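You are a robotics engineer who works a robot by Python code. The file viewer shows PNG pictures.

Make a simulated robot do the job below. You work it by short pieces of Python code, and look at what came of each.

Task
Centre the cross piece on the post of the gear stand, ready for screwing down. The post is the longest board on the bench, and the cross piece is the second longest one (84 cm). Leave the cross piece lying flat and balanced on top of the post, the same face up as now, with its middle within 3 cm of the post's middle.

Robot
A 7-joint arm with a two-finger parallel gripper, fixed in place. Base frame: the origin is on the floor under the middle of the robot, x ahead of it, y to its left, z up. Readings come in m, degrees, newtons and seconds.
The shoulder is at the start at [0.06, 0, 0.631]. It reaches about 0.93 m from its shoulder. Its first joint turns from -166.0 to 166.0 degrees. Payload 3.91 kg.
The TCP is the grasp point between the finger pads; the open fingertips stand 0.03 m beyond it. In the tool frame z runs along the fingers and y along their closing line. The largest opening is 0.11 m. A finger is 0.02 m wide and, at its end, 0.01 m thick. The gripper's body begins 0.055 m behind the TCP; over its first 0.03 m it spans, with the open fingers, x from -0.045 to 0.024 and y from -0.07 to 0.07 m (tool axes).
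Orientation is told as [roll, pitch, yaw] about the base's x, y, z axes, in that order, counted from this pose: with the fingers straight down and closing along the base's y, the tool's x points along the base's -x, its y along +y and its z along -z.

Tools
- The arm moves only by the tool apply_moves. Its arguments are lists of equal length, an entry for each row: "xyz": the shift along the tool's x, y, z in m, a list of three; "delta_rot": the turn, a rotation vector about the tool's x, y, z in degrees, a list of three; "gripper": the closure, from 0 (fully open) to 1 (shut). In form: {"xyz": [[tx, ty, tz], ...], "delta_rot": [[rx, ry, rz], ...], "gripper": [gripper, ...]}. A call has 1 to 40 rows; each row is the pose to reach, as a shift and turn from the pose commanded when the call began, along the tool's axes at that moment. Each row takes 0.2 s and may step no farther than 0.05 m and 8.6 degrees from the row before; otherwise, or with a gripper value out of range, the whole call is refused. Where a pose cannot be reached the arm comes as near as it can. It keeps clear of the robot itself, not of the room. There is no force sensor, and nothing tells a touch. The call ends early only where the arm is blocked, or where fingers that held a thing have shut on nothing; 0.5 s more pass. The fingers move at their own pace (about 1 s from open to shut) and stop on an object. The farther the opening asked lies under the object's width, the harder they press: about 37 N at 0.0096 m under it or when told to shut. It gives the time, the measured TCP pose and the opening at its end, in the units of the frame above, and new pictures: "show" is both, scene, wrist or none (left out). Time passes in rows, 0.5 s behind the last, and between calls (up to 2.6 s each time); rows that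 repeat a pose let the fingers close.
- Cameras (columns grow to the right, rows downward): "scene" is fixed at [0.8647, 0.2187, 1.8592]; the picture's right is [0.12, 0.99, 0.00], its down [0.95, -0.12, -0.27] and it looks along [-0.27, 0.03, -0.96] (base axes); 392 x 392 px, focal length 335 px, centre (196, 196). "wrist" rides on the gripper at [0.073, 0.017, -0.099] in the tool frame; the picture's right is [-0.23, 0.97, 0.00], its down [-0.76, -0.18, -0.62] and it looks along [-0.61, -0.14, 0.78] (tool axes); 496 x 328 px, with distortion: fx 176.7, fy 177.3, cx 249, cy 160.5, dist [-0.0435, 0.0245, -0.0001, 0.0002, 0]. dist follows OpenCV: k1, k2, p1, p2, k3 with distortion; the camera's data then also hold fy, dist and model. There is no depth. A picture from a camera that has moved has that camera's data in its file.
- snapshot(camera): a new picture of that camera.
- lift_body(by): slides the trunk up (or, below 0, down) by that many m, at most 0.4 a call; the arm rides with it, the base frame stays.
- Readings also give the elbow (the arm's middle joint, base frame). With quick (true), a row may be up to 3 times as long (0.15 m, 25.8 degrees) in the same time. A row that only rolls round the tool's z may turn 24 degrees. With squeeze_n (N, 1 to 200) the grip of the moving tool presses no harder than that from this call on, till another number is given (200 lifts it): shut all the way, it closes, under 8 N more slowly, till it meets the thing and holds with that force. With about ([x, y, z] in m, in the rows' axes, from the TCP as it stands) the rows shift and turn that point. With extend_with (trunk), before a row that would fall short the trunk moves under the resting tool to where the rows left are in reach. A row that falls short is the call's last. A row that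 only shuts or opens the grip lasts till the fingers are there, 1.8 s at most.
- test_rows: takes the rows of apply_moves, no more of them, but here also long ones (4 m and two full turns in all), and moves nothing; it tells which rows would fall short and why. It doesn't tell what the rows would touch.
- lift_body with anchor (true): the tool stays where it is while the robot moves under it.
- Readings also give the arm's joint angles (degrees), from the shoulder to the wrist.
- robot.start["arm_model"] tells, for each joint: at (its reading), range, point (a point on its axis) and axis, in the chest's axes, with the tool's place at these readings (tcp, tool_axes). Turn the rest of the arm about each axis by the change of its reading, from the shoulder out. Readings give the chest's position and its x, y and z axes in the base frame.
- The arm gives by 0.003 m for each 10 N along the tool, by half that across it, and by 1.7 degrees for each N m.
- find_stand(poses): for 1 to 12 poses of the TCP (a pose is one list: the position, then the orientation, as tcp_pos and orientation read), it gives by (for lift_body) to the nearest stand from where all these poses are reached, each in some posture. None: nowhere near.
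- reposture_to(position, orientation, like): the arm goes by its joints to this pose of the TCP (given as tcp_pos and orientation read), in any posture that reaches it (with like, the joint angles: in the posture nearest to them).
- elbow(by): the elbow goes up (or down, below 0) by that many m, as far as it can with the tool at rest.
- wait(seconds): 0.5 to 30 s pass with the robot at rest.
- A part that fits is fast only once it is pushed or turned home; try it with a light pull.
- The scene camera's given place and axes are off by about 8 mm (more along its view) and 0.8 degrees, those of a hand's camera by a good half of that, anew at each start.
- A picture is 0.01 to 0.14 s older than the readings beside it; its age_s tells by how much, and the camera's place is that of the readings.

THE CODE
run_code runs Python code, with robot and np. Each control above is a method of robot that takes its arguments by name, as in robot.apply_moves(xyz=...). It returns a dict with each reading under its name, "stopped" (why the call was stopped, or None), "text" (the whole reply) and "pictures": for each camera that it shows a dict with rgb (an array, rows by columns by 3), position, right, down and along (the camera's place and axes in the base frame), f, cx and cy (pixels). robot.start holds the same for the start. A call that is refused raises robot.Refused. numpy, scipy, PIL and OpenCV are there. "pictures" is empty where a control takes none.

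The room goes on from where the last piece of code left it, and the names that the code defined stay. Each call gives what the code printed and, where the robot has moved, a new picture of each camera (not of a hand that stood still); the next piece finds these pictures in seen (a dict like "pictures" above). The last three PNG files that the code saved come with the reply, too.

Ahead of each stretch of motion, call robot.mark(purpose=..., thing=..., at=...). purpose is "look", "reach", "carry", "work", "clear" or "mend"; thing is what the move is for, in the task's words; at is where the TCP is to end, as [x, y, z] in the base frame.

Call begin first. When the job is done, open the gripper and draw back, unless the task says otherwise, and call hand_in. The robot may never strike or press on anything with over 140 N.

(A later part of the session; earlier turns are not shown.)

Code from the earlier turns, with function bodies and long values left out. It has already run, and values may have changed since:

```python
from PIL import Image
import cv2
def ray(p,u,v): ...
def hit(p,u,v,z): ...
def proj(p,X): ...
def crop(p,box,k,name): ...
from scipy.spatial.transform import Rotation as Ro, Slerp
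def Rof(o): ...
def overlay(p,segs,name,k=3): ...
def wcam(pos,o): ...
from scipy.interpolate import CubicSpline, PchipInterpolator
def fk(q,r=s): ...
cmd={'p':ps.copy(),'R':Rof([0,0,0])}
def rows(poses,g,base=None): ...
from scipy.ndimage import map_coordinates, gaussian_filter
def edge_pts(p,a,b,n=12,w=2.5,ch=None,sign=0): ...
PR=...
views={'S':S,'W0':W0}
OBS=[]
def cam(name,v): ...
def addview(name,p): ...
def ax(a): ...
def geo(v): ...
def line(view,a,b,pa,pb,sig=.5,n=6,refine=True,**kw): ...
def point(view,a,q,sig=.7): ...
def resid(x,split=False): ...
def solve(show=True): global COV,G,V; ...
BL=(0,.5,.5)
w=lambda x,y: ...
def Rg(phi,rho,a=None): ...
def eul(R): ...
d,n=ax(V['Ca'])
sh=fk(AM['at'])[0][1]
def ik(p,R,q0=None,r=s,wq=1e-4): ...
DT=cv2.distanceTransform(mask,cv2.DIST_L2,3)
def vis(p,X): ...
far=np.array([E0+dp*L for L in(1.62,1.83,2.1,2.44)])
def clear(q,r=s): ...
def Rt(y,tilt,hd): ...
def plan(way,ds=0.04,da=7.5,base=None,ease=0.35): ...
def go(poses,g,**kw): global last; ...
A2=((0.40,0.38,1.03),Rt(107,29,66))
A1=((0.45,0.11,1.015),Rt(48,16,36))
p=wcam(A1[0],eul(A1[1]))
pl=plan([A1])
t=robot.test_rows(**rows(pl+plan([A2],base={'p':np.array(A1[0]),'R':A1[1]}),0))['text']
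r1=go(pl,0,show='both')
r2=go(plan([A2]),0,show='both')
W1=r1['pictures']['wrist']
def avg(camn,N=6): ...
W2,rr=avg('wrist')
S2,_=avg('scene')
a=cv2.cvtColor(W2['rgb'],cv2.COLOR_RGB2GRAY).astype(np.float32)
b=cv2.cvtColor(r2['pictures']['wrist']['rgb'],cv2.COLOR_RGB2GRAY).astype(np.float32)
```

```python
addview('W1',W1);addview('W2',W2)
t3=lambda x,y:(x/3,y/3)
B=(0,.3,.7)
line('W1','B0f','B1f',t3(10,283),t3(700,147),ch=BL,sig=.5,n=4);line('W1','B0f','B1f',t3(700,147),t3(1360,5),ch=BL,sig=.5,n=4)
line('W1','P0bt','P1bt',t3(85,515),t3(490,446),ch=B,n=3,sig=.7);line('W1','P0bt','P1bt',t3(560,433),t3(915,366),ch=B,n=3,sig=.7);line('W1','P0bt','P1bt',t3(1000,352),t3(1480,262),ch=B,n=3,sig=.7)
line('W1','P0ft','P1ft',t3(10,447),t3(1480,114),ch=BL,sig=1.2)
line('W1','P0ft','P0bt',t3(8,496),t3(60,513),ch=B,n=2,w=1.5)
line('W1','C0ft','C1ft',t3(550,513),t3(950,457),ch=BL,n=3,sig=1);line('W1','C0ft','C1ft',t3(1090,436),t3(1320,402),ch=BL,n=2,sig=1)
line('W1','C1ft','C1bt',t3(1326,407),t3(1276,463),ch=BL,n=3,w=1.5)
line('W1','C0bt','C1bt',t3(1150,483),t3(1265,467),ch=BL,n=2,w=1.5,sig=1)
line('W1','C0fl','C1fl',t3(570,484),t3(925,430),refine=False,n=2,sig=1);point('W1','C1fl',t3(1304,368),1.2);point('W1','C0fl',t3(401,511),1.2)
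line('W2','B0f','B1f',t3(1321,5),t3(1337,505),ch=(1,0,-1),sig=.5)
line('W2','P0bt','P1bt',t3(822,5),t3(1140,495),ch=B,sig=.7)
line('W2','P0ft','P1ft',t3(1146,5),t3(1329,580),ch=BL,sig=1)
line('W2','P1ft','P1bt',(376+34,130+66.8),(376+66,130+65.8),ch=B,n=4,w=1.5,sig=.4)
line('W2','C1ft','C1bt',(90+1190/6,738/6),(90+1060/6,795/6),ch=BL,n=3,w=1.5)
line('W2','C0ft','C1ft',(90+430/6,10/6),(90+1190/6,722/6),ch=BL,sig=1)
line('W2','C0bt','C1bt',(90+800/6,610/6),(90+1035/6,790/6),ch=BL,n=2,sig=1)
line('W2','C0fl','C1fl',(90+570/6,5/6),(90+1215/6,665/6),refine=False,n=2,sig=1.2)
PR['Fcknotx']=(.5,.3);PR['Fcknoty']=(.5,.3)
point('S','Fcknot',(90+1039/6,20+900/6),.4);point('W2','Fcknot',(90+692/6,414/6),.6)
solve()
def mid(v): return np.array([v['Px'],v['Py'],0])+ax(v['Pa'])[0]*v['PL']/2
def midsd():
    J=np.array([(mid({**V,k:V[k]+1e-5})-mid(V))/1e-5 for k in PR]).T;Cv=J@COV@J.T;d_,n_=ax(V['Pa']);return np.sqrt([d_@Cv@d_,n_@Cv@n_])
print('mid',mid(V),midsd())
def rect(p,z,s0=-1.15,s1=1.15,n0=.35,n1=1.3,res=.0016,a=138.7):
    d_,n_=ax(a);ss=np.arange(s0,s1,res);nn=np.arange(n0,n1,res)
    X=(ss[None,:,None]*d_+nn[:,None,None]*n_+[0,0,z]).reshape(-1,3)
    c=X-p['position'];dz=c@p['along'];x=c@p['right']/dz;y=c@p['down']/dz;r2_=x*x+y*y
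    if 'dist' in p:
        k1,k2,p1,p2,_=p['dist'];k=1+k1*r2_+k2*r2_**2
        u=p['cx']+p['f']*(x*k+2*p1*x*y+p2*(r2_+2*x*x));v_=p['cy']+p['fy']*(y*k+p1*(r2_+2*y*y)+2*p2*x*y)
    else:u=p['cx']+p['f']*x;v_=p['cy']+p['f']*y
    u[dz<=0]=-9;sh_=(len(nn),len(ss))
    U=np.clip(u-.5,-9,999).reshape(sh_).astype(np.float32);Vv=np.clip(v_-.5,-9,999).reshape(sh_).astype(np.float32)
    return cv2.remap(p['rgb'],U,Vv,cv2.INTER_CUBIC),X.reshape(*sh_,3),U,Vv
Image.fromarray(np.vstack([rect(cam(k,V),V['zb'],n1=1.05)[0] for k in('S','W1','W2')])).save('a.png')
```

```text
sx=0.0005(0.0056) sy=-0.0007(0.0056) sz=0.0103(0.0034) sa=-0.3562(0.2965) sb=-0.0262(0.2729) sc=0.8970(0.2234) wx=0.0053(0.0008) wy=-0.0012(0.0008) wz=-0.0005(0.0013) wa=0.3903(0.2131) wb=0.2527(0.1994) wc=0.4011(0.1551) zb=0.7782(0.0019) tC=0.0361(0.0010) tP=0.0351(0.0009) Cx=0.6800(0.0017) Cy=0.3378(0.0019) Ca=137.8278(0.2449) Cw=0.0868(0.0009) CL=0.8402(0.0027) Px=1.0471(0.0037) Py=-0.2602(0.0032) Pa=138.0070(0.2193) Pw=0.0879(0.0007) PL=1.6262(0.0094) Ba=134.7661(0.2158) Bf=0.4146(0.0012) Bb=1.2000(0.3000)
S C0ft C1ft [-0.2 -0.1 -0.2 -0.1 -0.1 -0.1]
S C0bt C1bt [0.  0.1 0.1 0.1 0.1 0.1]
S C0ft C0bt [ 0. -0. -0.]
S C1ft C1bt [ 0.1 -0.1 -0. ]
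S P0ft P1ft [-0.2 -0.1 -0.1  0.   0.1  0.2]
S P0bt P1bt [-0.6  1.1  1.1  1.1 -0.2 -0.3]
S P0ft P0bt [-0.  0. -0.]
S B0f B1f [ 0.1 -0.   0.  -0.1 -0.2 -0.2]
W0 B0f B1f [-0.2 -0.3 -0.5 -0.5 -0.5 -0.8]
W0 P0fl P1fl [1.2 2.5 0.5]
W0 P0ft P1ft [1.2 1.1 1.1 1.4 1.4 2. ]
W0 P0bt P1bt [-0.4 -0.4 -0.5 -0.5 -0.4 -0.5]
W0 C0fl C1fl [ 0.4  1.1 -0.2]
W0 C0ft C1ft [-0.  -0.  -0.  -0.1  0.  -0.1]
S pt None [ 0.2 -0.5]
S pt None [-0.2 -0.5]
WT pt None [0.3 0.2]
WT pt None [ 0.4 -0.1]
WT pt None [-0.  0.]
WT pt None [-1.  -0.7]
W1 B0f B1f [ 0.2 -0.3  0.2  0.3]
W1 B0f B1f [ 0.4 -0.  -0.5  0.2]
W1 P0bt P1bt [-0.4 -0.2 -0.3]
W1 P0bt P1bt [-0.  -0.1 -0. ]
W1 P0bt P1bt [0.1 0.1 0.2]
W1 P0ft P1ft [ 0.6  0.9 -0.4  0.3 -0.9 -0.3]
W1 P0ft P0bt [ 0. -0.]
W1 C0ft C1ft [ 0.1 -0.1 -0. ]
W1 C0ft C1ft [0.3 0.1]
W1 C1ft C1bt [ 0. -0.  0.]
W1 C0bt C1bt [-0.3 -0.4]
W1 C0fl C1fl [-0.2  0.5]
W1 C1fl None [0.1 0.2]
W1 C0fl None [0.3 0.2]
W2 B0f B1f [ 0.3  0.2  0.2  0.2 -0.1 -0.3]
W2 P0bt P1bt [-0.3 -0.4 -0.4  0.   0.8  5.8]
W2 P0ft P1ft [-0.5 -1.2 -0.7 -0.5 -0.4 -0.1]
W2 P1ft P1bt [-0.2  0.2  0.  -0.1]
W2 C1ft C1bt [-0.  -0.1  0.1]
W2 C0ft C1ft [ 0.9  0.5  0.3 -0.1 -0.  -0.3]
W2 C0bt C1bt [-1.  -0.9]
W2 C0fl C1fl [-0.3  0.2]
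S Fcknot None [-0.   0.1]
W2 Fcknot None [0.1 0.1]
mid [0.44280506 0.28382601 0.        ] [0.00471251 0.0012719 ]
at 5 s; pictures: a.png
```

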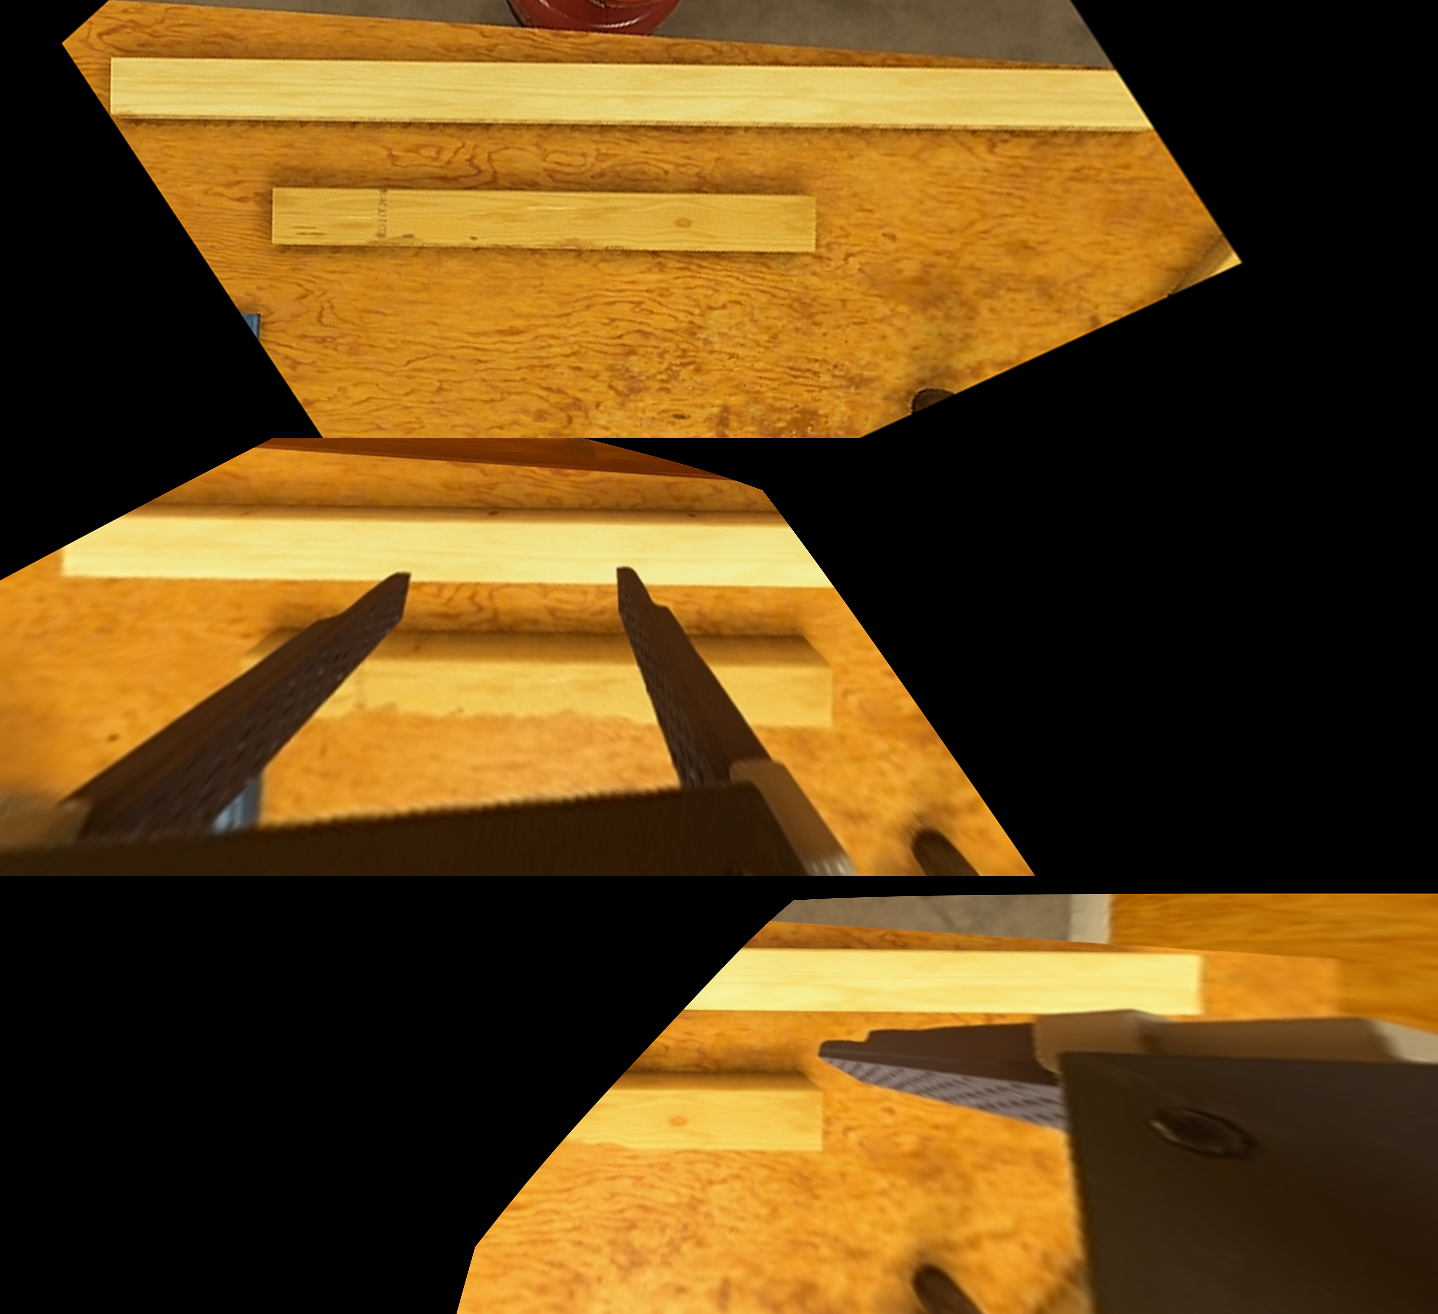

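```python
views['S2']=S2
def dense(va,vb,zkind='b',region=None,half=14,step=22,thr=.6,tag='',res=.0025,blur=1.2):
    z={'b':V['zb'],'c':V['zb']+V['tC'],'p':V['zb']+V['tP']}[zkind]
    ca,cb=cam(va,V),cam(vb,V)
    A,X,Ua,Va=rect(ca,z,res=res);Bm,_,Ub,Vb=rect(cb,z,res=res)
    f=lambda im:(lambda g:gaussian_filter(g,blur)-gaussian_filter(g,6))(np.log(im[...,1].astype(np.float32)+10))
    a,b=f(A),f(Bm)
    def valid(c,U,Vv):
        H,Wd=c['rgb'].shape[:2];ok=(U>2)&(U<Wd-3)&(Vv>2)&(Vv<H-3)
        if 'dist' in c: ok&=cv2.remap(DT,U,Vv,cv2.INTER_NEAREST)>4
        for k in 'CP':
            d_,n_=ax(V[k+'a']);cen=(G[k+'0fl']+G[k+'1bl'])/2
            for h in(0,.02,.04):
                Y=X+(c['position']-X)*(h/(c['position'][2]-z))-cen
                ok&=~((np.abs(Y@d_)<V[k+'L']/2+.02)&(np.abs(Y@n_)<.044+.012))
        nb=X@ax(V['Ba'])[1];return ok&(nb>V['Bf']+.01)&(nb<1.18)
    ok=valid(ca,Ua,Va)&valid(cb,Ub,Vb)
    def hp(im):
        g=np.log(im[...,1].astype(np.float32)+10);m=ok.astype(np.float32)
        return ((gaussian_filter(g*m,blur)/(gaussian_filter(m,blur)+1e-6)-gaussian_filter(g*m,6)/(gaussian_filter(m,6)+1e-6))*m).astype(np.float32)
    a,b=hp(A),hp(Bm);out=[];sr=6
    for i in range(half+sr,a.shape[0]-half-sr,step):
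        for j in range(half+sr,a.shape[1]-half-sr,step):
            if ok[i-half:i+half+1,j-half:j+half+1].mean()<.55 or np.linalg.norm(X[i,j]-cb['position'])>.75:continue
            m=cv2.matchTemplate(a[i-half-sr:i+half+sr+1,j-half-sr:j+half+sr+1],b[i-half:i+half+1,j-half:j+half+1],cv2.TM_CCOEFF_NORMED)
            y,x=np.unravel_index(m.argmax(),m.shape)
            if m[y,x]<thr or min(x,y)==0 or max(x,y)==2*sr:continue
            dx=x-sr+.5*(m[y,x-1]-m[y,x+1])/(m[y,x-1]-2*m[y,x]+m[y,x+1]);dy=y-sr+.5*(m[y-1,x]-m[y+1,x])/(m[y-1,x]-2*m[y,x]+m[y+1,x])
            d_,n_=ax(138.7);Xa=X[i,j]+res*(dx*d_+dy*n_)
            out.append((X[i,j],proj(ca,Xa)[0],proj(cb,X[i,j])[0],m[y,x],dx*res,dy*res))
    return out
M={k:dense('S',k) for k in('W0','W1','W2')}
for k in M:
    print(k,len(M[k]));print([(round(float(m[0]@d),2),round(float(m[0]@n),2),round(float(m[3]),2),round(float(m[4]*1e3),1),round(float(m[5]*1e3),1)) for m in M[k]])
crop(S2,(290,0,340,25),24,'a.png')
R2=Rof(r2['orientation']);p2=np.array(r2['tcp_pos']);T=lambda *x:p2+R2@np.array(x)
sg=[(T(-.01,-.06,.03),T(.01,-.06,.03),(0,255,0)),(T(-.01,.06,.03),T(.01,.06,.03),(0,255,0))]
for y in(-.06,.06):sg+=[(T(-.024,y,-.055),T(.024,y,-.055),(0,255,255)),(T(-.024,y,-.055),T(-.024,y,-.11),(0,255,255))]
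for y in(0.,):sg+=[(T(-.045,y,-.083),T(-.024,y,-.083),(255,0,255)),(T(-.045,y,-.083),T(-.045,y,-.12),(255,0,255))]
overlay(cam('S2',V),sg,'b.png',k=10);Image.open('b.png').crop((1700,500,2700,1400)).save('b.png')
```

```text
W0 0
[]
W1 31
[(-0.77, 0.4, 0.9, -2.3, 0.0), (-0.71, 0.4, 0.96, -3.3, -0.1), (-0.66, 0.4, 0.98, -3.4, 0.0), (-0.6, 0.4, 0.95, -2.7, 0.0), (-0.55, 0.4, 0.96, -2.3, -0.0), (-0.49, 0.4, 0.97, -2.0, 0.1), (-0.82, 0.62, 0.89, -6.6, 2.4), (-0.77, 0.62, 0.91, -5.8, 2.0), (-0.71, 0.62, 0.92, -4.1, 0.1), (-0.44, 0.62, 0.96, -2.1, 0.7), (-0.38, 0.62, 0.95, -1.5, 0.4), (-0.33, 0.62, 0.98, -0.9, 0.1), (-0.27, 0.62, 0.97, -2.3, 0.1), (-0.22, 0.62, 0.95, -0.6, 0.3), (0.0, 0.62, 0.98, 0.1, 0.2), (0.06, 0.62, 0.99, 0.1, 0.2), (0.11, 0.62, 0.98, 0.9, 0.1), (0.17, 0.62, 0.94, 0.7, 0.3), (-0.77, 0.68, 0.76, -4.0, 2.2), (0.22, 0.67, 0.9, 0.5, 1.1), (0.22, 0.73, 0.88, 0.5, 1.6), (0.22, 0.78, 0.91, 0.5, 1.8), (-0.6, 0.84, 0.84, -5.0, 5.1), (-0.55, 0.84, 0.79, -3.7, 4.5), (-0.49, 0.84, 0.79, -1.0, 3.0), (-0.44, 0.84, 0.88, -2.6, 4.7), (-0.38, 0.84, 0.86, -2.7, 6.3), (-0.33, 0.84, 0.92, -2.3, 5.9), (-0.27, 0.84, 0.71, -1.0, 4.6), (-0.22, 0.84, 0.76, -0.5, 3.4), (-0.16, 0.84, 0.74, -0.4, 1.1)]
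W2 83
[(-0.05, 0.62, 0.93, -1.2, 0.6), (0.0, 0.62, 0.95, -0.7, 0.4), (0.06, 0.62, 0.94, -0.5, 1.0), (0.11, 0.62, 0.93, 0.6, 0.6), (0.22, 0.73, 0.94, 1.3, 2.8), (0.28, 0.73, 0.96, 2.1, 3.1), (0.33, 0.73, 0.95, 2.2, 3.4), (0.22, 0.78, 0.94, 1.2, 3.5), (0.28, 0.78, 0.96, 2.1, 3.8), (0.33, 0.78, 0.96, 3.0, 3.9), (0.39, 0.78, 0.95, 4.1, 4.5), (0.44, 0.78, 0.95, 5.4, 4.9), (-0.27, 0.84, 0.93, -2.4, 1.6), (-0.22, 0.84, 0.94, -3.1, 1.6), (-0.16, 0.84, 0.95, -2.4, 1.9), (-0.11, 0.84, 0.94, -2.0, 2.1), (-0.05, 0.84, 0.91, -1.5, 2.2), (0.0, 0.84, 0.95, -0.8, 2.7), (0.06, 0.84, 0.91, -1.1, 3.1), (0.11, 0.84, 0.91, -0.6, 3.4), (0.17, 0.84, 0.91, 0.2, 3.4), (0.22, 0.84, 0.92, 1.6, 4.2), (0.28, 0.84, 0.96, 2.2, 4.6), (0.33, 0.84, 0.96, 3.4, 5.0), (0.39, 0.84, 0.95, 4.1, 5.3), (0.44, 0.84, 0.94, 4.6, 5.2), (-0.33, 0.9, 0.93, -2.5, 1.6), (-0.27, 0.9, 0.94, -3.1, 1.7), (-0.22, 0.9, 0.96, -3.1, 2.0), (-0.16, 0.9, 0.96, -2.0, 2.3), (-0.11, 0.9, 0.95, -1.7, 2.6), (-0.05, 0.9, 0.94, -1.5, 2.8), (0.0, 0.89, 0.95, -2.1, 3.1), (0.06, 0.89, 0.94, 0.0, 4.0), (0.11, 0.89, 0.94, -0.4, 4.1), (0.17, 0.89, 0.92, 0.7, 4.5), (0.22, 0.89, 0.93, 1.1, 4.4), (0.28, 0.89, 0.94, 1.9, 5.4), (0.33, 0.89, 0.88, 2.4, 5.5), (0.39, 0.89, 0.94, 4.6, 6.0), (-0.33, 0.95, 0.93, -2.5, 1.8), (-0.27, 0.95, 0.97, -2.7, 2.2), (-0.22, 0.95, 0.98, -2.8, 2.4), (-0.16, 0.95, 0.96, -2.8, 2.8), (-0.11, 0.95, 0.94, -2.3, 3.4), (-0.05, 0.95, 0.92, -2.0, 3.6), (0.0, 0.95, 0.95, -1.1, 4.3), (0.06, 0.95, 0.92, -0.7, 4.6), (0.11, 0.95, 0.87, -0.4, 4.9), (0.17, 0.95, 0.88, 0.7, 5.0), (0.22, 0.95, 0.92, 1.6, 5.6), (0.28, 0.95, 0.79, -0.8, 5.3), (0.33, 0.95, 0.8, -0.3, -0.4), (-0.38, 1.01, 0.9, -2.5, 1.8), (-0.33, 1.01, 0.95, -3.0, 2.1), (-0.27, 1.01, 0.97, -2.5, 2.4), (-0.22, 1.01, 0.96, -3.0, 2.6), (-0.16, 1.01, 0.95, -2.7, 2.7), (-0.11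, 1.01, 0.93, -2.5, 3.1), (-0.05, 1.01, 0.92, -2.0, 3.8), (0.0, 1.0, 0.95, -1.3, 4.8), (0.06, 1.0, 0.95, -1.3, 4.8), (0.11, 1.0, 0.91, -0.5, 5.6), (0.17, 1.0, 0.92, 0.2, 5.6), (0.22, 1.0, 0.9, 0.6, 5.7), (0.28, 1.0, 0.64, -0.4, 2.7), (-0.38, 1.06, 0.91, -2.6, 2.1), (-0.33, 1.06, 0.93, -3.2, 1.9), (-0.27, 1.06, 0.96, -2.9, 2.6), (-0.22, 1.06, 0.94, -3.5, 3.1), (-0.16, 1.06, 0.84, -3.1, 3.7), (-0.11, 1.06, 0.92, -1.6, 4.0), (-0.05, 1.06, 0.94, -1.9, 4.4), (0.0, 1.06, 0.92, -1.6, 4.4), (0.06, 1.06, 0.92, -0.6, 5.7), (0.11, 1.06, 0.88, -0.9, 5.6), (0.17, 1.06, 0.83, -0.9, 4.6), (-0.27, 1.12, 0.93, -3.2, 3.1), (-0.22, 1.12, 0.93, -3.5, 3.2), (-0.16, 1.12, 0.95, -2.7, 4.7), (-0.11, 1.12, 0.93, -2.0, 4.5), (-0.05, 1.12, 0.89, -1.8, 4.4), (0.0, 1.11, 0.82, -2.0, 4.7)]
at 5 s; pictures: a.png, b.png
```

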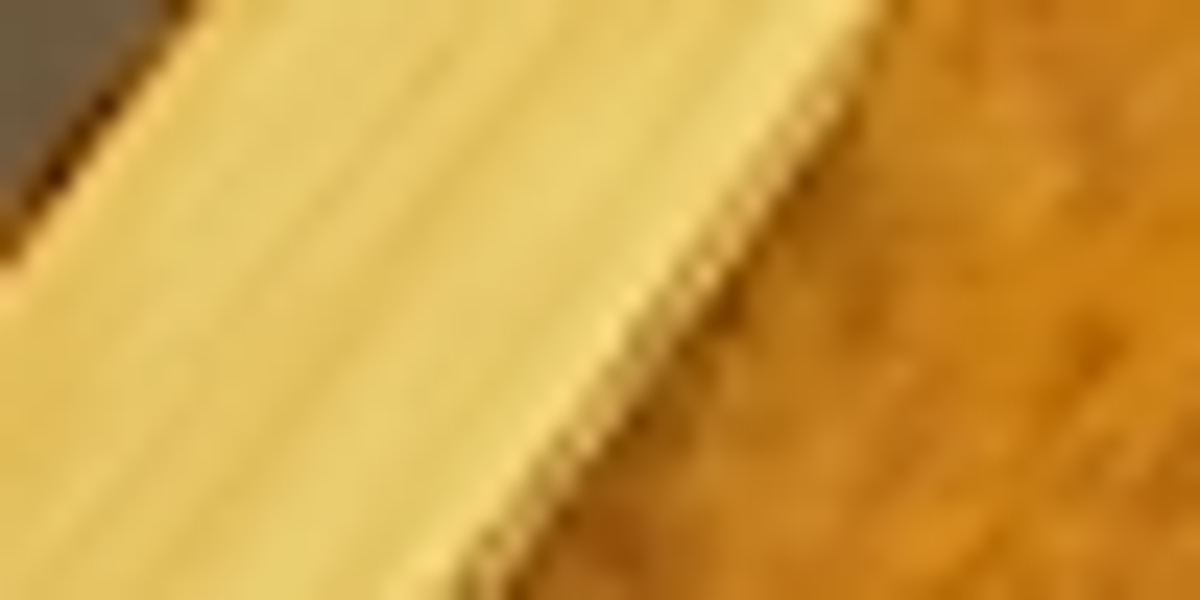

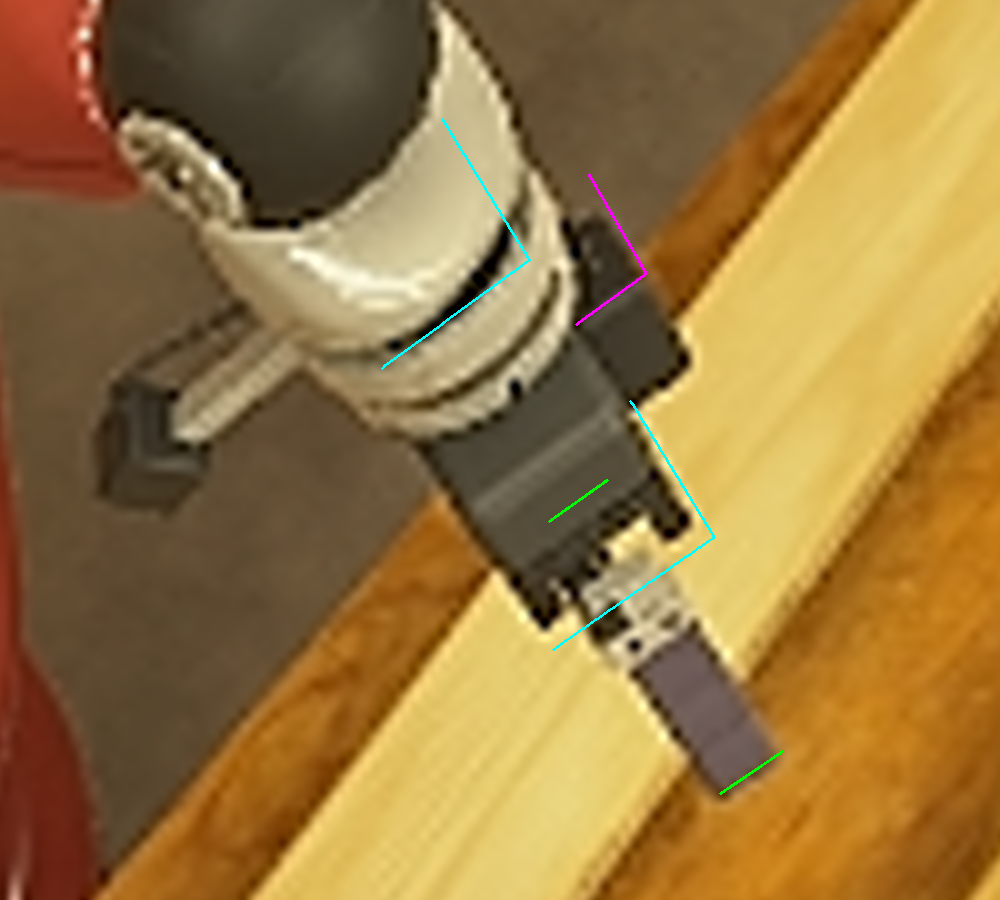

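```python
MATCH={}
def addmatch(k,ms):
    pa=views['S'];Aa=np.c_[pa['right'],pa['down'],pa['along']];pb=views[k];Ab=np.c_[pb['right'],pb['down'],pb['along']]
    ms=[m for m in ms if m[3]>.85]
    MATCH[k]=(np.array([np.linalg.solve(Ab,ray(pb,*m[2])) for m in ms]),np.array([m[1] for m in ms]))
for k in('W1','W2'):addmatch(k,M[k])
_res0=resid
def resid(x,split=False):
    if split:return _res0(x,True)
    v=dict(zip(PR,x));out=[_res0(x)];cs=cam('S',v)
    for k,(D,uv) in MATCH.items():
        p=cam(k,v);Dw=D@np.c_[p['right'],p['down'],p['along']].T;X=p['position']+Dw*((v['zb']-p['position'][2])/Dw[:,2])[:,None]
        out.append(((proj(cs,X)-uv)/.6).ravel())
    return np.concatenate(out)
point('S2',T(0,-.062,.03),(170+75.2,50+77.8),.7)
solve(False);print('mid',mid(V),midsd(),'corner predicted',proj(cam('S',V),G['P1bl']),'seen (325.8,4.2)')
point('S','P1bl',(325.8,4.2),1.0)
solve(False);print('mid',mid(V),midsd())
d,n=ax(V['Ca']);dp,npn=ax(V['Pa']);E0=(G['P0ft']+G['P0bt'])/2;Cc=np.array([V['Cx'],V['Cy'],V['zb']+V['tC']])
print('cross n,d from shoulder',(Cc-sh)@n,(Cc-sh)@d,'gap',(Cc-E0)@npn-.088)
def RG(phi,rho,psi,a=None): return Ro.from_rotvec([0,0,psi],degrees=True).as_matrix()@Rg(phi,rho,a)
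import itertools
def box(xs,ys,zs):return np.array(list(itertools.product(xs,ys,zs)))
TIP=box([-.01,.01],[-.065,.065],[.03]);BUMP=box([-.045],[-.018,.018],[-.06,-.1]);BODY=box([-.024],[-.05,.05],[-.055])
for phi,rho,psi in ((40,4,14),(40,6,12),(44,4,11),(44,4,13),(44,6,9),(44,6,11),(47,4,10),(47,4,12),(47,6,8),(47,6,10),(50,4,9),(50,6,9)):
    R=RG(phi,rho,psi);p=Cc+d*.005;p[2]=V['zb']+.004-(TIP@R.T)[:,2].min()
    q,e=ik(p,R,[-43,50,-5,30,-40,85,-100])
    # span across the board of the pads' parts under the board's top
    pad=np.array([(x,0,z) for x in np.linspace(-.01,.01,9) for z in np.linspace(-.04,.03,40)])
    fs=[p+(pad+[0,y,0])@R.T for y in(-.055,.055)];fs=[(f[f[:,2]<Cc[2]]-Cc) for f in fs]
    print(phi,rho,psi,'wr',np.linalg.norm(p-R[:,2]*.205-sh).round(4),q.round(0),round(e,3),clear(q).round(3),'bump',((p+BUMP@R.T)[:,2].min()-Cc[2]).round(4),'far depth',fs[0][:,2].min().round(3),'slack',((fs[0]@n).min()-(fs[1]@n).max()-.088).round(4))
```

```text
sx=0.0003(0.0037) sy=-0.0029(0.0032) sz=0.0099(0.0028) sa=-0.4585(0.1744) sb=0.0584(0.1885) sc=0.7921(0.1867) wx=0.0050(0.0007) wy=-0.0018(0.0007) wz=-0.0011(0.0011) wa=0.1553(0.1033) wb=0.2858(0.1753) wc=0.4142(0.1283) zb=0.7772(0.0015) tC=0.0373(0.0007) tP=0.0360(0.0007) Cx=0.6800(0.0014) Cy=0.3394(0.0015) Ca=137.8801(0.2188) Cw=0.0867(0.0008) CL=0.8406(0.0024) Px=1.0480(0.0031) Py=-0.2587(0.0028) Pa=138.0727(0.1980) Pw=0.0881(0.0006) PL=1.6355(0.0060) Ba=134.8446(0.1949) Bf=0.4149(0.0010) Bb=1.2000(0.3000)
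mid [0.43966458 0.28765768 0.        ] [0.00288731 0.00102208] corner predicted [[325.29644376   4.19465415]] seen (325.8,4.2)
sx=0.0004(0.0037) sy=-0.0029(0.0032) sz=0.0099(0.0028) sa=-0.4591(0.1745) sb=0.0559(0.1873) sc=0.7904(0.1867) wx=0.0050(0.0007) wy=-0.0018(0.0007) wz=-0.0011(0.0011) wa=0.1559(0.1032) wb=0.2890(0.1750) wc=0.4145(0.1283) zb=0.7772(0.0015) tC=0.0373(0.0007) tP=0.0360(0.0006) Cx=0.6800(0.0014) Cy=0.3394(0.0015) Ca=137.8813(0.2188) Cw=0.0867(0.0008) CL=0.8405(0.0024) Px=1.0481(0.0031) Py=-0.2587(0.0028) Pa=138.0714(0.1980) Pw=0.0882(0.0006) PL=1.6359(0.0057) Ba=134.8460(0.1949) Bf=0.4149(0.0010) Bb=1.2000(0.3000)
mid [0.43953183 0.28781225 0.        ] [0.00269281 0.00101732]
cross n,d from shoulder 0.667154195197682 -0.23208189673651952 gap 0.11106656919398541
40 4 14 wr 0.7191 [ -39.   50.    0.   25.  -35.   85. -115.] 0.0 [0.093 0.091 0.098] bump 0.0163 far depth -0.025 slack 0.0089
40 6 12 wr 0.7191 [ -39.   49.    0.   25.  -35.   85. -112.] 0.0 [0.094 0.092 0.099] bump 0.0178 far depth -0.021 slack 0.0114
44 4 11 wr 0.7171 [ -40.   49.   -2.   28.  -38.   84. -110.] 0.0 [0.095 0.089 0.095] bump 0.0103 far depth -0.025 slack 0.0117
44 4 13 wr 0.7131 [ -40.   47.   -2.   32.  -38.   81. -111.] 0.0 [0.109 0.101 0.104] bump 0.0103 far depth -0.025 slack 0.0096
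44 6 9 wr 0.7177 [ -40.   49.   -3.   27.  -38.   84. -108.] 0.0 [0.094 0.089 0.095] bump 0.0118 far depth -0.021 slack 0.014
44 6 11 wr 0.7136 [ -40.   47.   -2.   31.  -38.   81. -108.] 0.0 [0.108 0.1   0.104] bump 0.0118 far depth -0.021 slack 0.0121
47 4 10 wr 0.7138 [ -42.   48.   -4.   31.  -40.   82. -107.] 0.0 [0.101 0.092 0.097] bump 0.0057 far depth -0.025 slack 0.0125
47 4 12 wr 0.7094 [ -41.   46.   -3.   35.  -40.   79. -108.] 0.0 [0.114 0.102 0.105] bump 0.0057 far depth -0.025 slack 0.0104
47 6 8 wr 0.7148 [ -42.   48.   -4.   30.  -40.   82. -105.] 0.0 [0.099 0.091 0.096] bump 0.0072 far depth -0.021 slack 0.0147
47 6 10 wr 0.7104 [ -42.   46.   -4.   34.  -40.   79. -105.] 0.0 [0.113 0.101 0.104] bump 0.0072 far depth -0.021 slack 0.0129
50 4 9 wr 0.7108 [ -43.   48.   -6.   34.  -43.   80. -105.] 0.0 [0.105 0.092 0.096] bump 0.001 far depth -0.025 slack 0.0132
50 6 9 wr 0.7076 [ -43.   46.   -6.   36.  -43.   78. -103.] 0.0 [0.115 0.1   0.102] bump 0.0025 far depth -0.021 slack 0.0136
at 5 s; pictures: none, as the robot has not moved
```

```python
pad=np.array([(x,0,z) for x in np.linspace(-.01,.01,9) for z in np.linspace(-.04,.03,40)])
def padinfo(p,R,half=.055):
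    fs=[p+(pad+[0,y,0])@R.T for y in(-half,half)];return [(f[f[:,2]<Cc[2]]-Cc) for f in fs]
def hookpose(phi,rho,psi,gap=.004):
    R=RG(phi,rho,psi);p=Cc.copy();p[2]=V['zb']+gap-(TIP@R.T)[:,2].min()
    fs=padinfo(p,R);p=p-n*((fs[0]@n).min()+(fs[1]@n).max())/2-d*((fs[0]@d).min()+(fs[0]@d).max())/2
    fs=padinfo(p,R);print('hook',p.round(4),'wr',np.linalg.norm(p-R[:,2]*.205-sh).round(4),'far n',(fs[0]@n).min().round(4),'near n',(fs[1]@n).max().round(4),'far d',(fs[0]@d).min().round(3),(fs[0]@d).max().round(3),'depth',fs[0][:,2].min().round(4),'bump',((p+BUMP@R.T)[:,2].min()-Cc[2]).round(4))
    return p,R
H=hookpose(45,5,11)
PRE=(H[0]-H[1][:,2]*.07,RG(46,6,13))
print(PRE[0],np.linalg.norm(PRE[0]-PRE[1][:,2]*.205-sh),(PRE[0]+TIP@PRE[1].T)[:,2].min()-Cc[2])
pl=plan([PRE]);q=r2['joint angles']
for p,R in pl:
    q,e=ik(p,R,q);print(p.round(3),np.linalg.norm(p-R[:,2]*.205-sh).round(3),q.round(),clear(q).round(3))
t=robot.test_rows(**rows(pl+[H],0))['text'];print(t)
assert t.startswith('every')
robot.mark(purpose='reach',thing='cross piece',at=H[0].tolist())
r3=go(pl,0)
W3,_=avg('wrist');S3,_=avg('scene')
def bsegs(G,ks='CP'):
    o=[]
    for k in ks:
        col=(255,0,0) if k=='C' else (0,0,255)
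        o+=[(G[k+a],G[k+b],col) for a,b in(('0ft','1ft'),('0bt','1bt'),('0ft','0bt'),('1ft','1bt'))]+[(G[k+a],G[k+b],(0,255,0)) for a,b in(('0fl','1fl'),('0bl','1bl'))]
    return o
views['W3']=W3;views['S3']=S3
overlay(cam('W3',V),bsegs(G),'a.png');crop(S3,(90,60,330,300),5,'b.png')
```

```text
hook [0.6789 0.3367 0.8151] wr 0.712 far n 0.0499 near n -0.0499 far d -0.018 0.018 depth -0.0228 bump 0.0096
[0.63431561 0.3586225  0.86438724] 0.7119536021928495 0.015200664232334127
[0.416 0.379 1.019] 0.717 [-49.  24. -13.  28.  16. 103. -65.] [0.252 0.261 0.299]
[0.435 0.377 1.005] 0.72 [-48.  28. -14.  23.  13. 106. -70.] [0.23  0.235 0.276]
[0.457 0.375 0.99 ] 0.724 [-47.  34. -15.  15.  11. 110. -75.] [0.196 0.197 0.245]
[0.48  0.373 0.973] 0.726 [-47.  37. -18.  12.   8. 111. -82.] [0.175 0.175 0.222]
[0.505 0.37  0.956] 0.727 [-47.  39. -21.  12.   5. 109. -89.] [0.161 0.161 0.204]
[0.53  0.368 0.938] 0.726 [-47.  42. -23.  12.   1. 107. -96.] [0.145 0.145 0.184]
[0.554 0.366 0.921] 0.724 [ -48.   44.  -26.   12.   -2.  104. -102.] [0.129 0.129 0.164]
[0.578 0.364 0.904] 0.722 [ -50.   43.  -28.   21.   -7.   96. -107.] [0.14  0.14  0.162]
[0.599 0.362 0.889] 0.718 [ -52.   43.  -30.   26.  -10.   90. -111.] [0.14  0.14  0.152]
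[0.619 0.36  0.876] 0.715 [ -53.   44.  -31.   30.  -14.   85. -113.] [0.136 0.135 0.142]
[0.634 0.359 0.864] 0.712 [ -54.   44.  -32.   33.  -16.   81. -115.] [0.132 0.127 0.132]
every row is in reach
time_s: 7.5
tcp_pos: [0.6326, 0.3576, 0.8648]
orientation: [-8.2, 45.5, 145.2]
opening: 0.1099
joint angles: [-54.7, 43.3, -34.7, 35.0, -14.6, 79.8, -115.6]
elbow: [0.2399, 0.214, 0.882]
joints allow a turn about the tool's z of: [300.0, -60.0]
trunk travel left (down, up): [-0.186, 0.004]
chest position: [0.0014, 0.0027, 0.6302]
chest axes: [[1.0, 0.0, -0.0021], [0.0, 1.0, -0.0036], [0.0021, 0.0036, 1.0]]
err [-0.0017 -0.001   0.0004] [-0.13  0.31  0.21] clear [0.138 0.131 0.136]
at 7 s; pictures: scene, wrist, a.png, b.png
```

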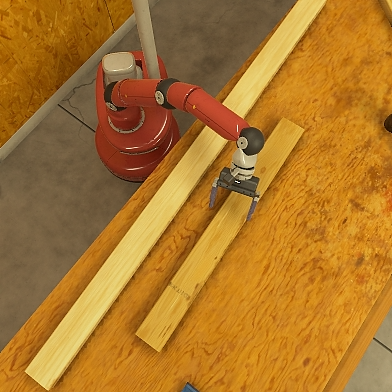

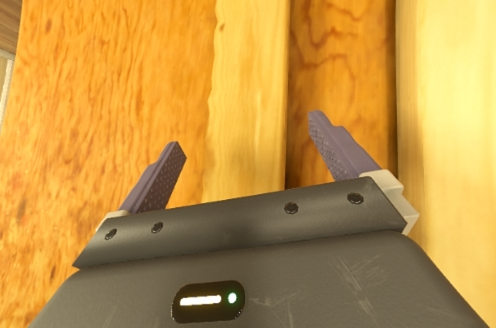

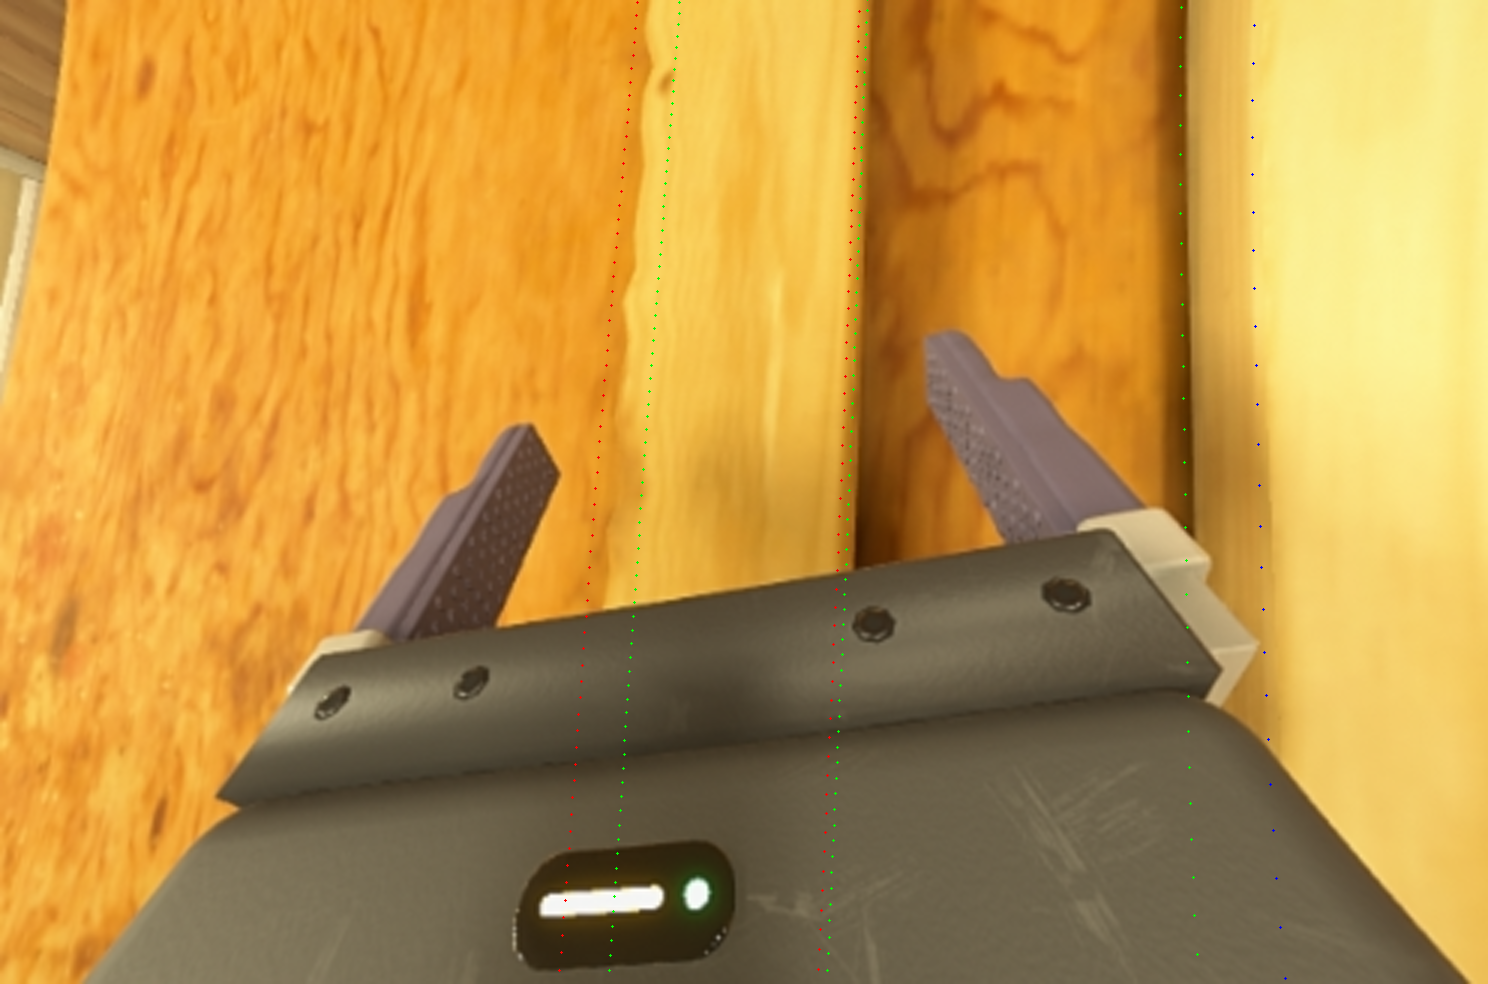

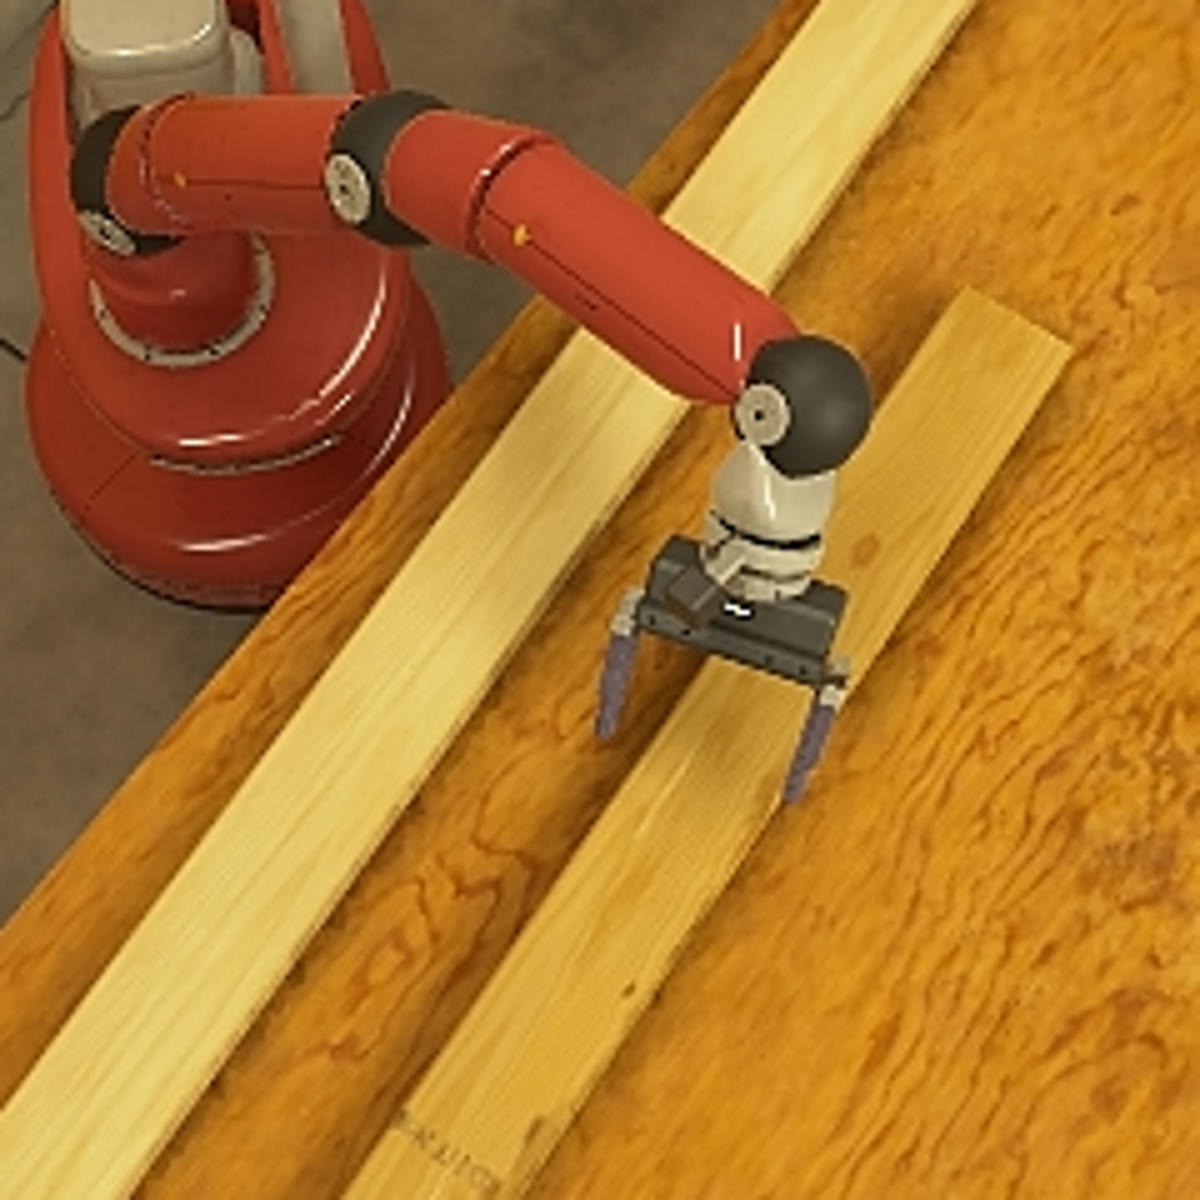

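```python
M['W3']=dense('S','W3');print(len(M['W3']),np.median([m[4:] for m in M['W3']],0))
addview('W3',W3);addmatch('W3',M['W3'])
line('W3','C0fl','C1fl',t3(870,10),t3(855,560),ch=BL,sig=.7)
line('W3','P0bl','P1bl',t3(1188,10),t3(1195,520),ch=BL,sig=1)
R3=Rof(r3['orientation']);p3=np.array(r3['tcp_pos'])
print('cam vs tcp',R3.T@(W3['position']-p3),R2.T@(W2['position']-p2))
p3m=(p3+cmd['p'])/2
print(proj(cam('S',V),[p3m+R3@[0,y,.03] for y in(-.06,.06)]),(90+792/5,60+801/5),(90+605/5,60+738/5))
point('S3',p3m+R3@[0,-.06,.03],(90+792/5,60+799/5),1);point('S3',p3m+R3@[0,.06,.03],(90+605/5,60+736/5),1)
solve(False);print({k:round(V[k],4) for k in V if k[0]=='W'});print('mid',mid(V),midsd())
for o,e in list(zip(OBS,resid(list(V.values()),True)))[-4:]:print(o[1],(e*o[5]).round(1))
d,n=ax(V['Ca']);dp,npn=ax(V['Pa']);E0=(G['P0ft']+G['P0bt'])/2;Cc=np.array([V['Cx'],V['Cy'],V['zb']+V['tC']])
H=hookpose(45,5,11.5)
for q3 in(-35,-45):
    q0=list(r3['joint angles']);q0[2]=q3;q0[4]-=q3+35
    q,e=ik(*H,q0,r3);print(q.round(),clear(q,r3).round(3))
overlay(cam('W3',V),bsegs(G),'a.png')
```

```text
48 [0.00059078 0.00185336]
cam vs tcp [ 0.07281529  0.0185329  -0.09890862] [ 0.07454197  0.02054026 -0.09848798]
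[[248.40529856 219.59829961]
 [211.40244515 206.74475159]] (248.4, 220.2) (211.0, 207.6)
sx=0.0008(0.0034) sy=-0.0032(0.0031) sz=0.0103(0.0024) sa=-0.4616(0.1675) sb=-0.0018(0.1799) sc=0.8056(0.1208) wx=0.0049(0.0006) wy=-0.0014(0.0006) wz=-0.0016(0.0010) wa=0.2014(0.0858) wb=0.2576(0.1040) wc=0.4414(0.1080) zb=0.7781(0.0012) tC=0.0374(0.0006) tP=0.0362(0.0006) Cx=0.6797(0.0011) Cy=0.3385(0.0010) Ca=137.9001(0.1594) Cw=0.0870(0.0007) CL=0.8395(0.0021) Px=1.0472(0.0023) Py=-0.2592(0.0020) Pa=138.0480(0.1321) Pw=0.0878(0.0005) PL=1.6328(0.0049) Ba=134.8278(0.1276) Bf=0.4146(0.0009) Bb=1.2000(0.3000)
{'W0x': np.float64(0.0004), 'W0y': np.float64(0.0002), 'W0z': np.float64(-0.0001), 'W0a': np.float64(-0.0017), 'W0b': np.float64(0.0024), 'W0c': np.float64(-0.0303), 'W1x': np.float64(-0.0007), 'W1y': np.float64(-0.0005), 'W1z': np.float64(-0.0003), 'W1a': np.float64(-0.0256), 'W1b': np.float64(-0.0503), 'W1c': np.float64(0.0513), 'W2x': np.float64(0.0001), 'W2y': np.float64(-0.0003), 'W2z': np.float64(0.0007), 'W2a': np.float64(0.0217), 'W2b': np.float64(0.0367), 'W2c': np.float64(0.0157), 'W3x': np.float64(0.0001), 'W3y': np.float64(0.0008), 'W3z': np.float64(-0.0002), 'W3a': np.float64(0.0125), 'W3b': np.float64(-0.0537), 'W3c': np.float64(-0.0602)}
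mid [0.43998513 0.28653214 0.        ] [0.00247588 0.00079379]
W3 [-0.1  1.3 -0.3 -0.2 -0.6 -0.7]
W3 [ 0.1 -0.2 -0.1 -0.4 -0.2 -0.4]
S3 [ 0.2 -0.1]
S3 [ 0.6 -0.4]
hook [0.679  0.3354 0.816 ] wr 0.7106 far n 0.0496 near n -0.0496 far d -0.018 0.018 depth -0.0229 bump 0.0095
[ -50.   48.  -34.   35.  -13.   76. -116.] [0.108 0.096 0.1  ]
[ -52.   49.  -43.   35.   -4.   75. -118.] [0.102 0.09  0.095]
at 7 s; pictures: a.png
```

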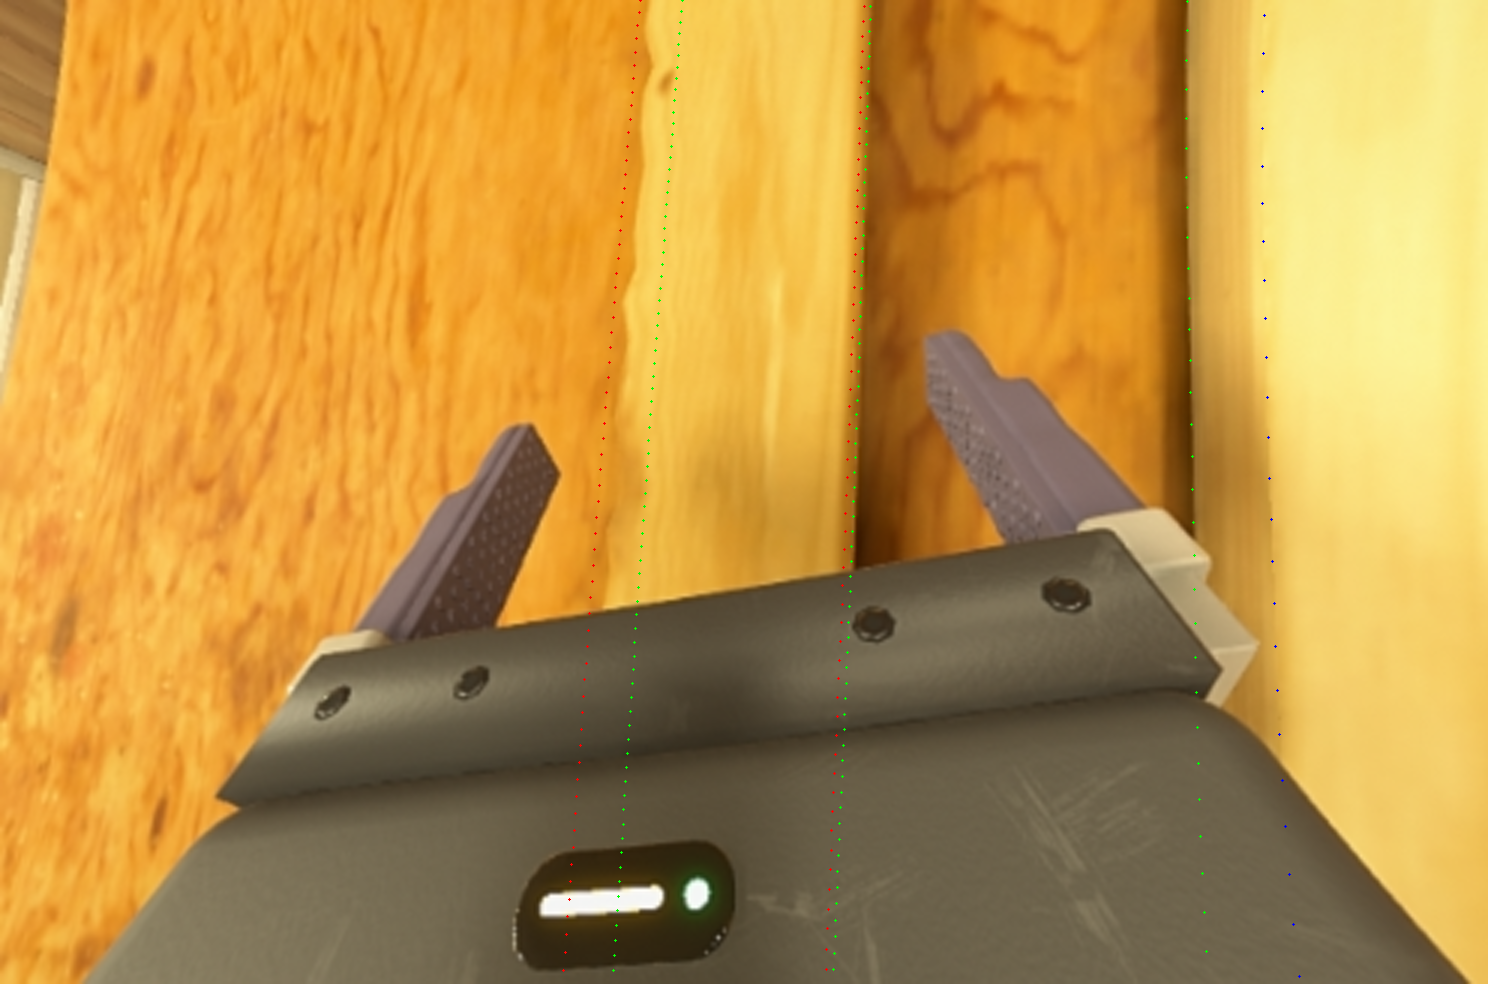

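```python
Hc=(H[0]+n*.001,H[1])
pl=plan([Hc],ds=.018)
t=robot.test_rows(**rows(pl,0))['text'];print(t);assert t.startswith('every')
robot.mark(purpose='reach',thing='cross piece',at=Hc[0].tolist())
r4=go(pl,0)
views['W4'],_=avg('wrist',3);views['S4'],_=avg('scene',3)
overlay(cam('W4',V),bsegs(G),'a.png');crop(views['S4'],(90,60,330,300),5,'b.png')
```

```text
every row is in reach
time_s: 8.8
tcp_pos: [0.6791, 0.3364, 0.8175]
orientation: [-7.0, 44.5, 144.3]
opening: 0.1099
joint angles: [-49.3, 47.6, -33.0, 34.5, -13.0, 76.1, -115.5]
elbow: [0.2682, 0.2124, 0.8632]
joints allow a turn about the tool's z of: [300.0, -60.0]
trunk travel left (down, up): [-0.186, 0.004]
chest position: [0.0017, 0.0027, 0.6302]
chest axes: [[1.0, 0.0, -0.0026], [0.0, 1.0, -0.0036], [0.0026, 0.0036, 1.0]]
err [-0.0006  0.0003  0.0015] [ 0.13  0.25 -0.16] clear [0.107 0.096 0.101]
at 9 s; pictures: scene, wrist, a.png, b.png
```

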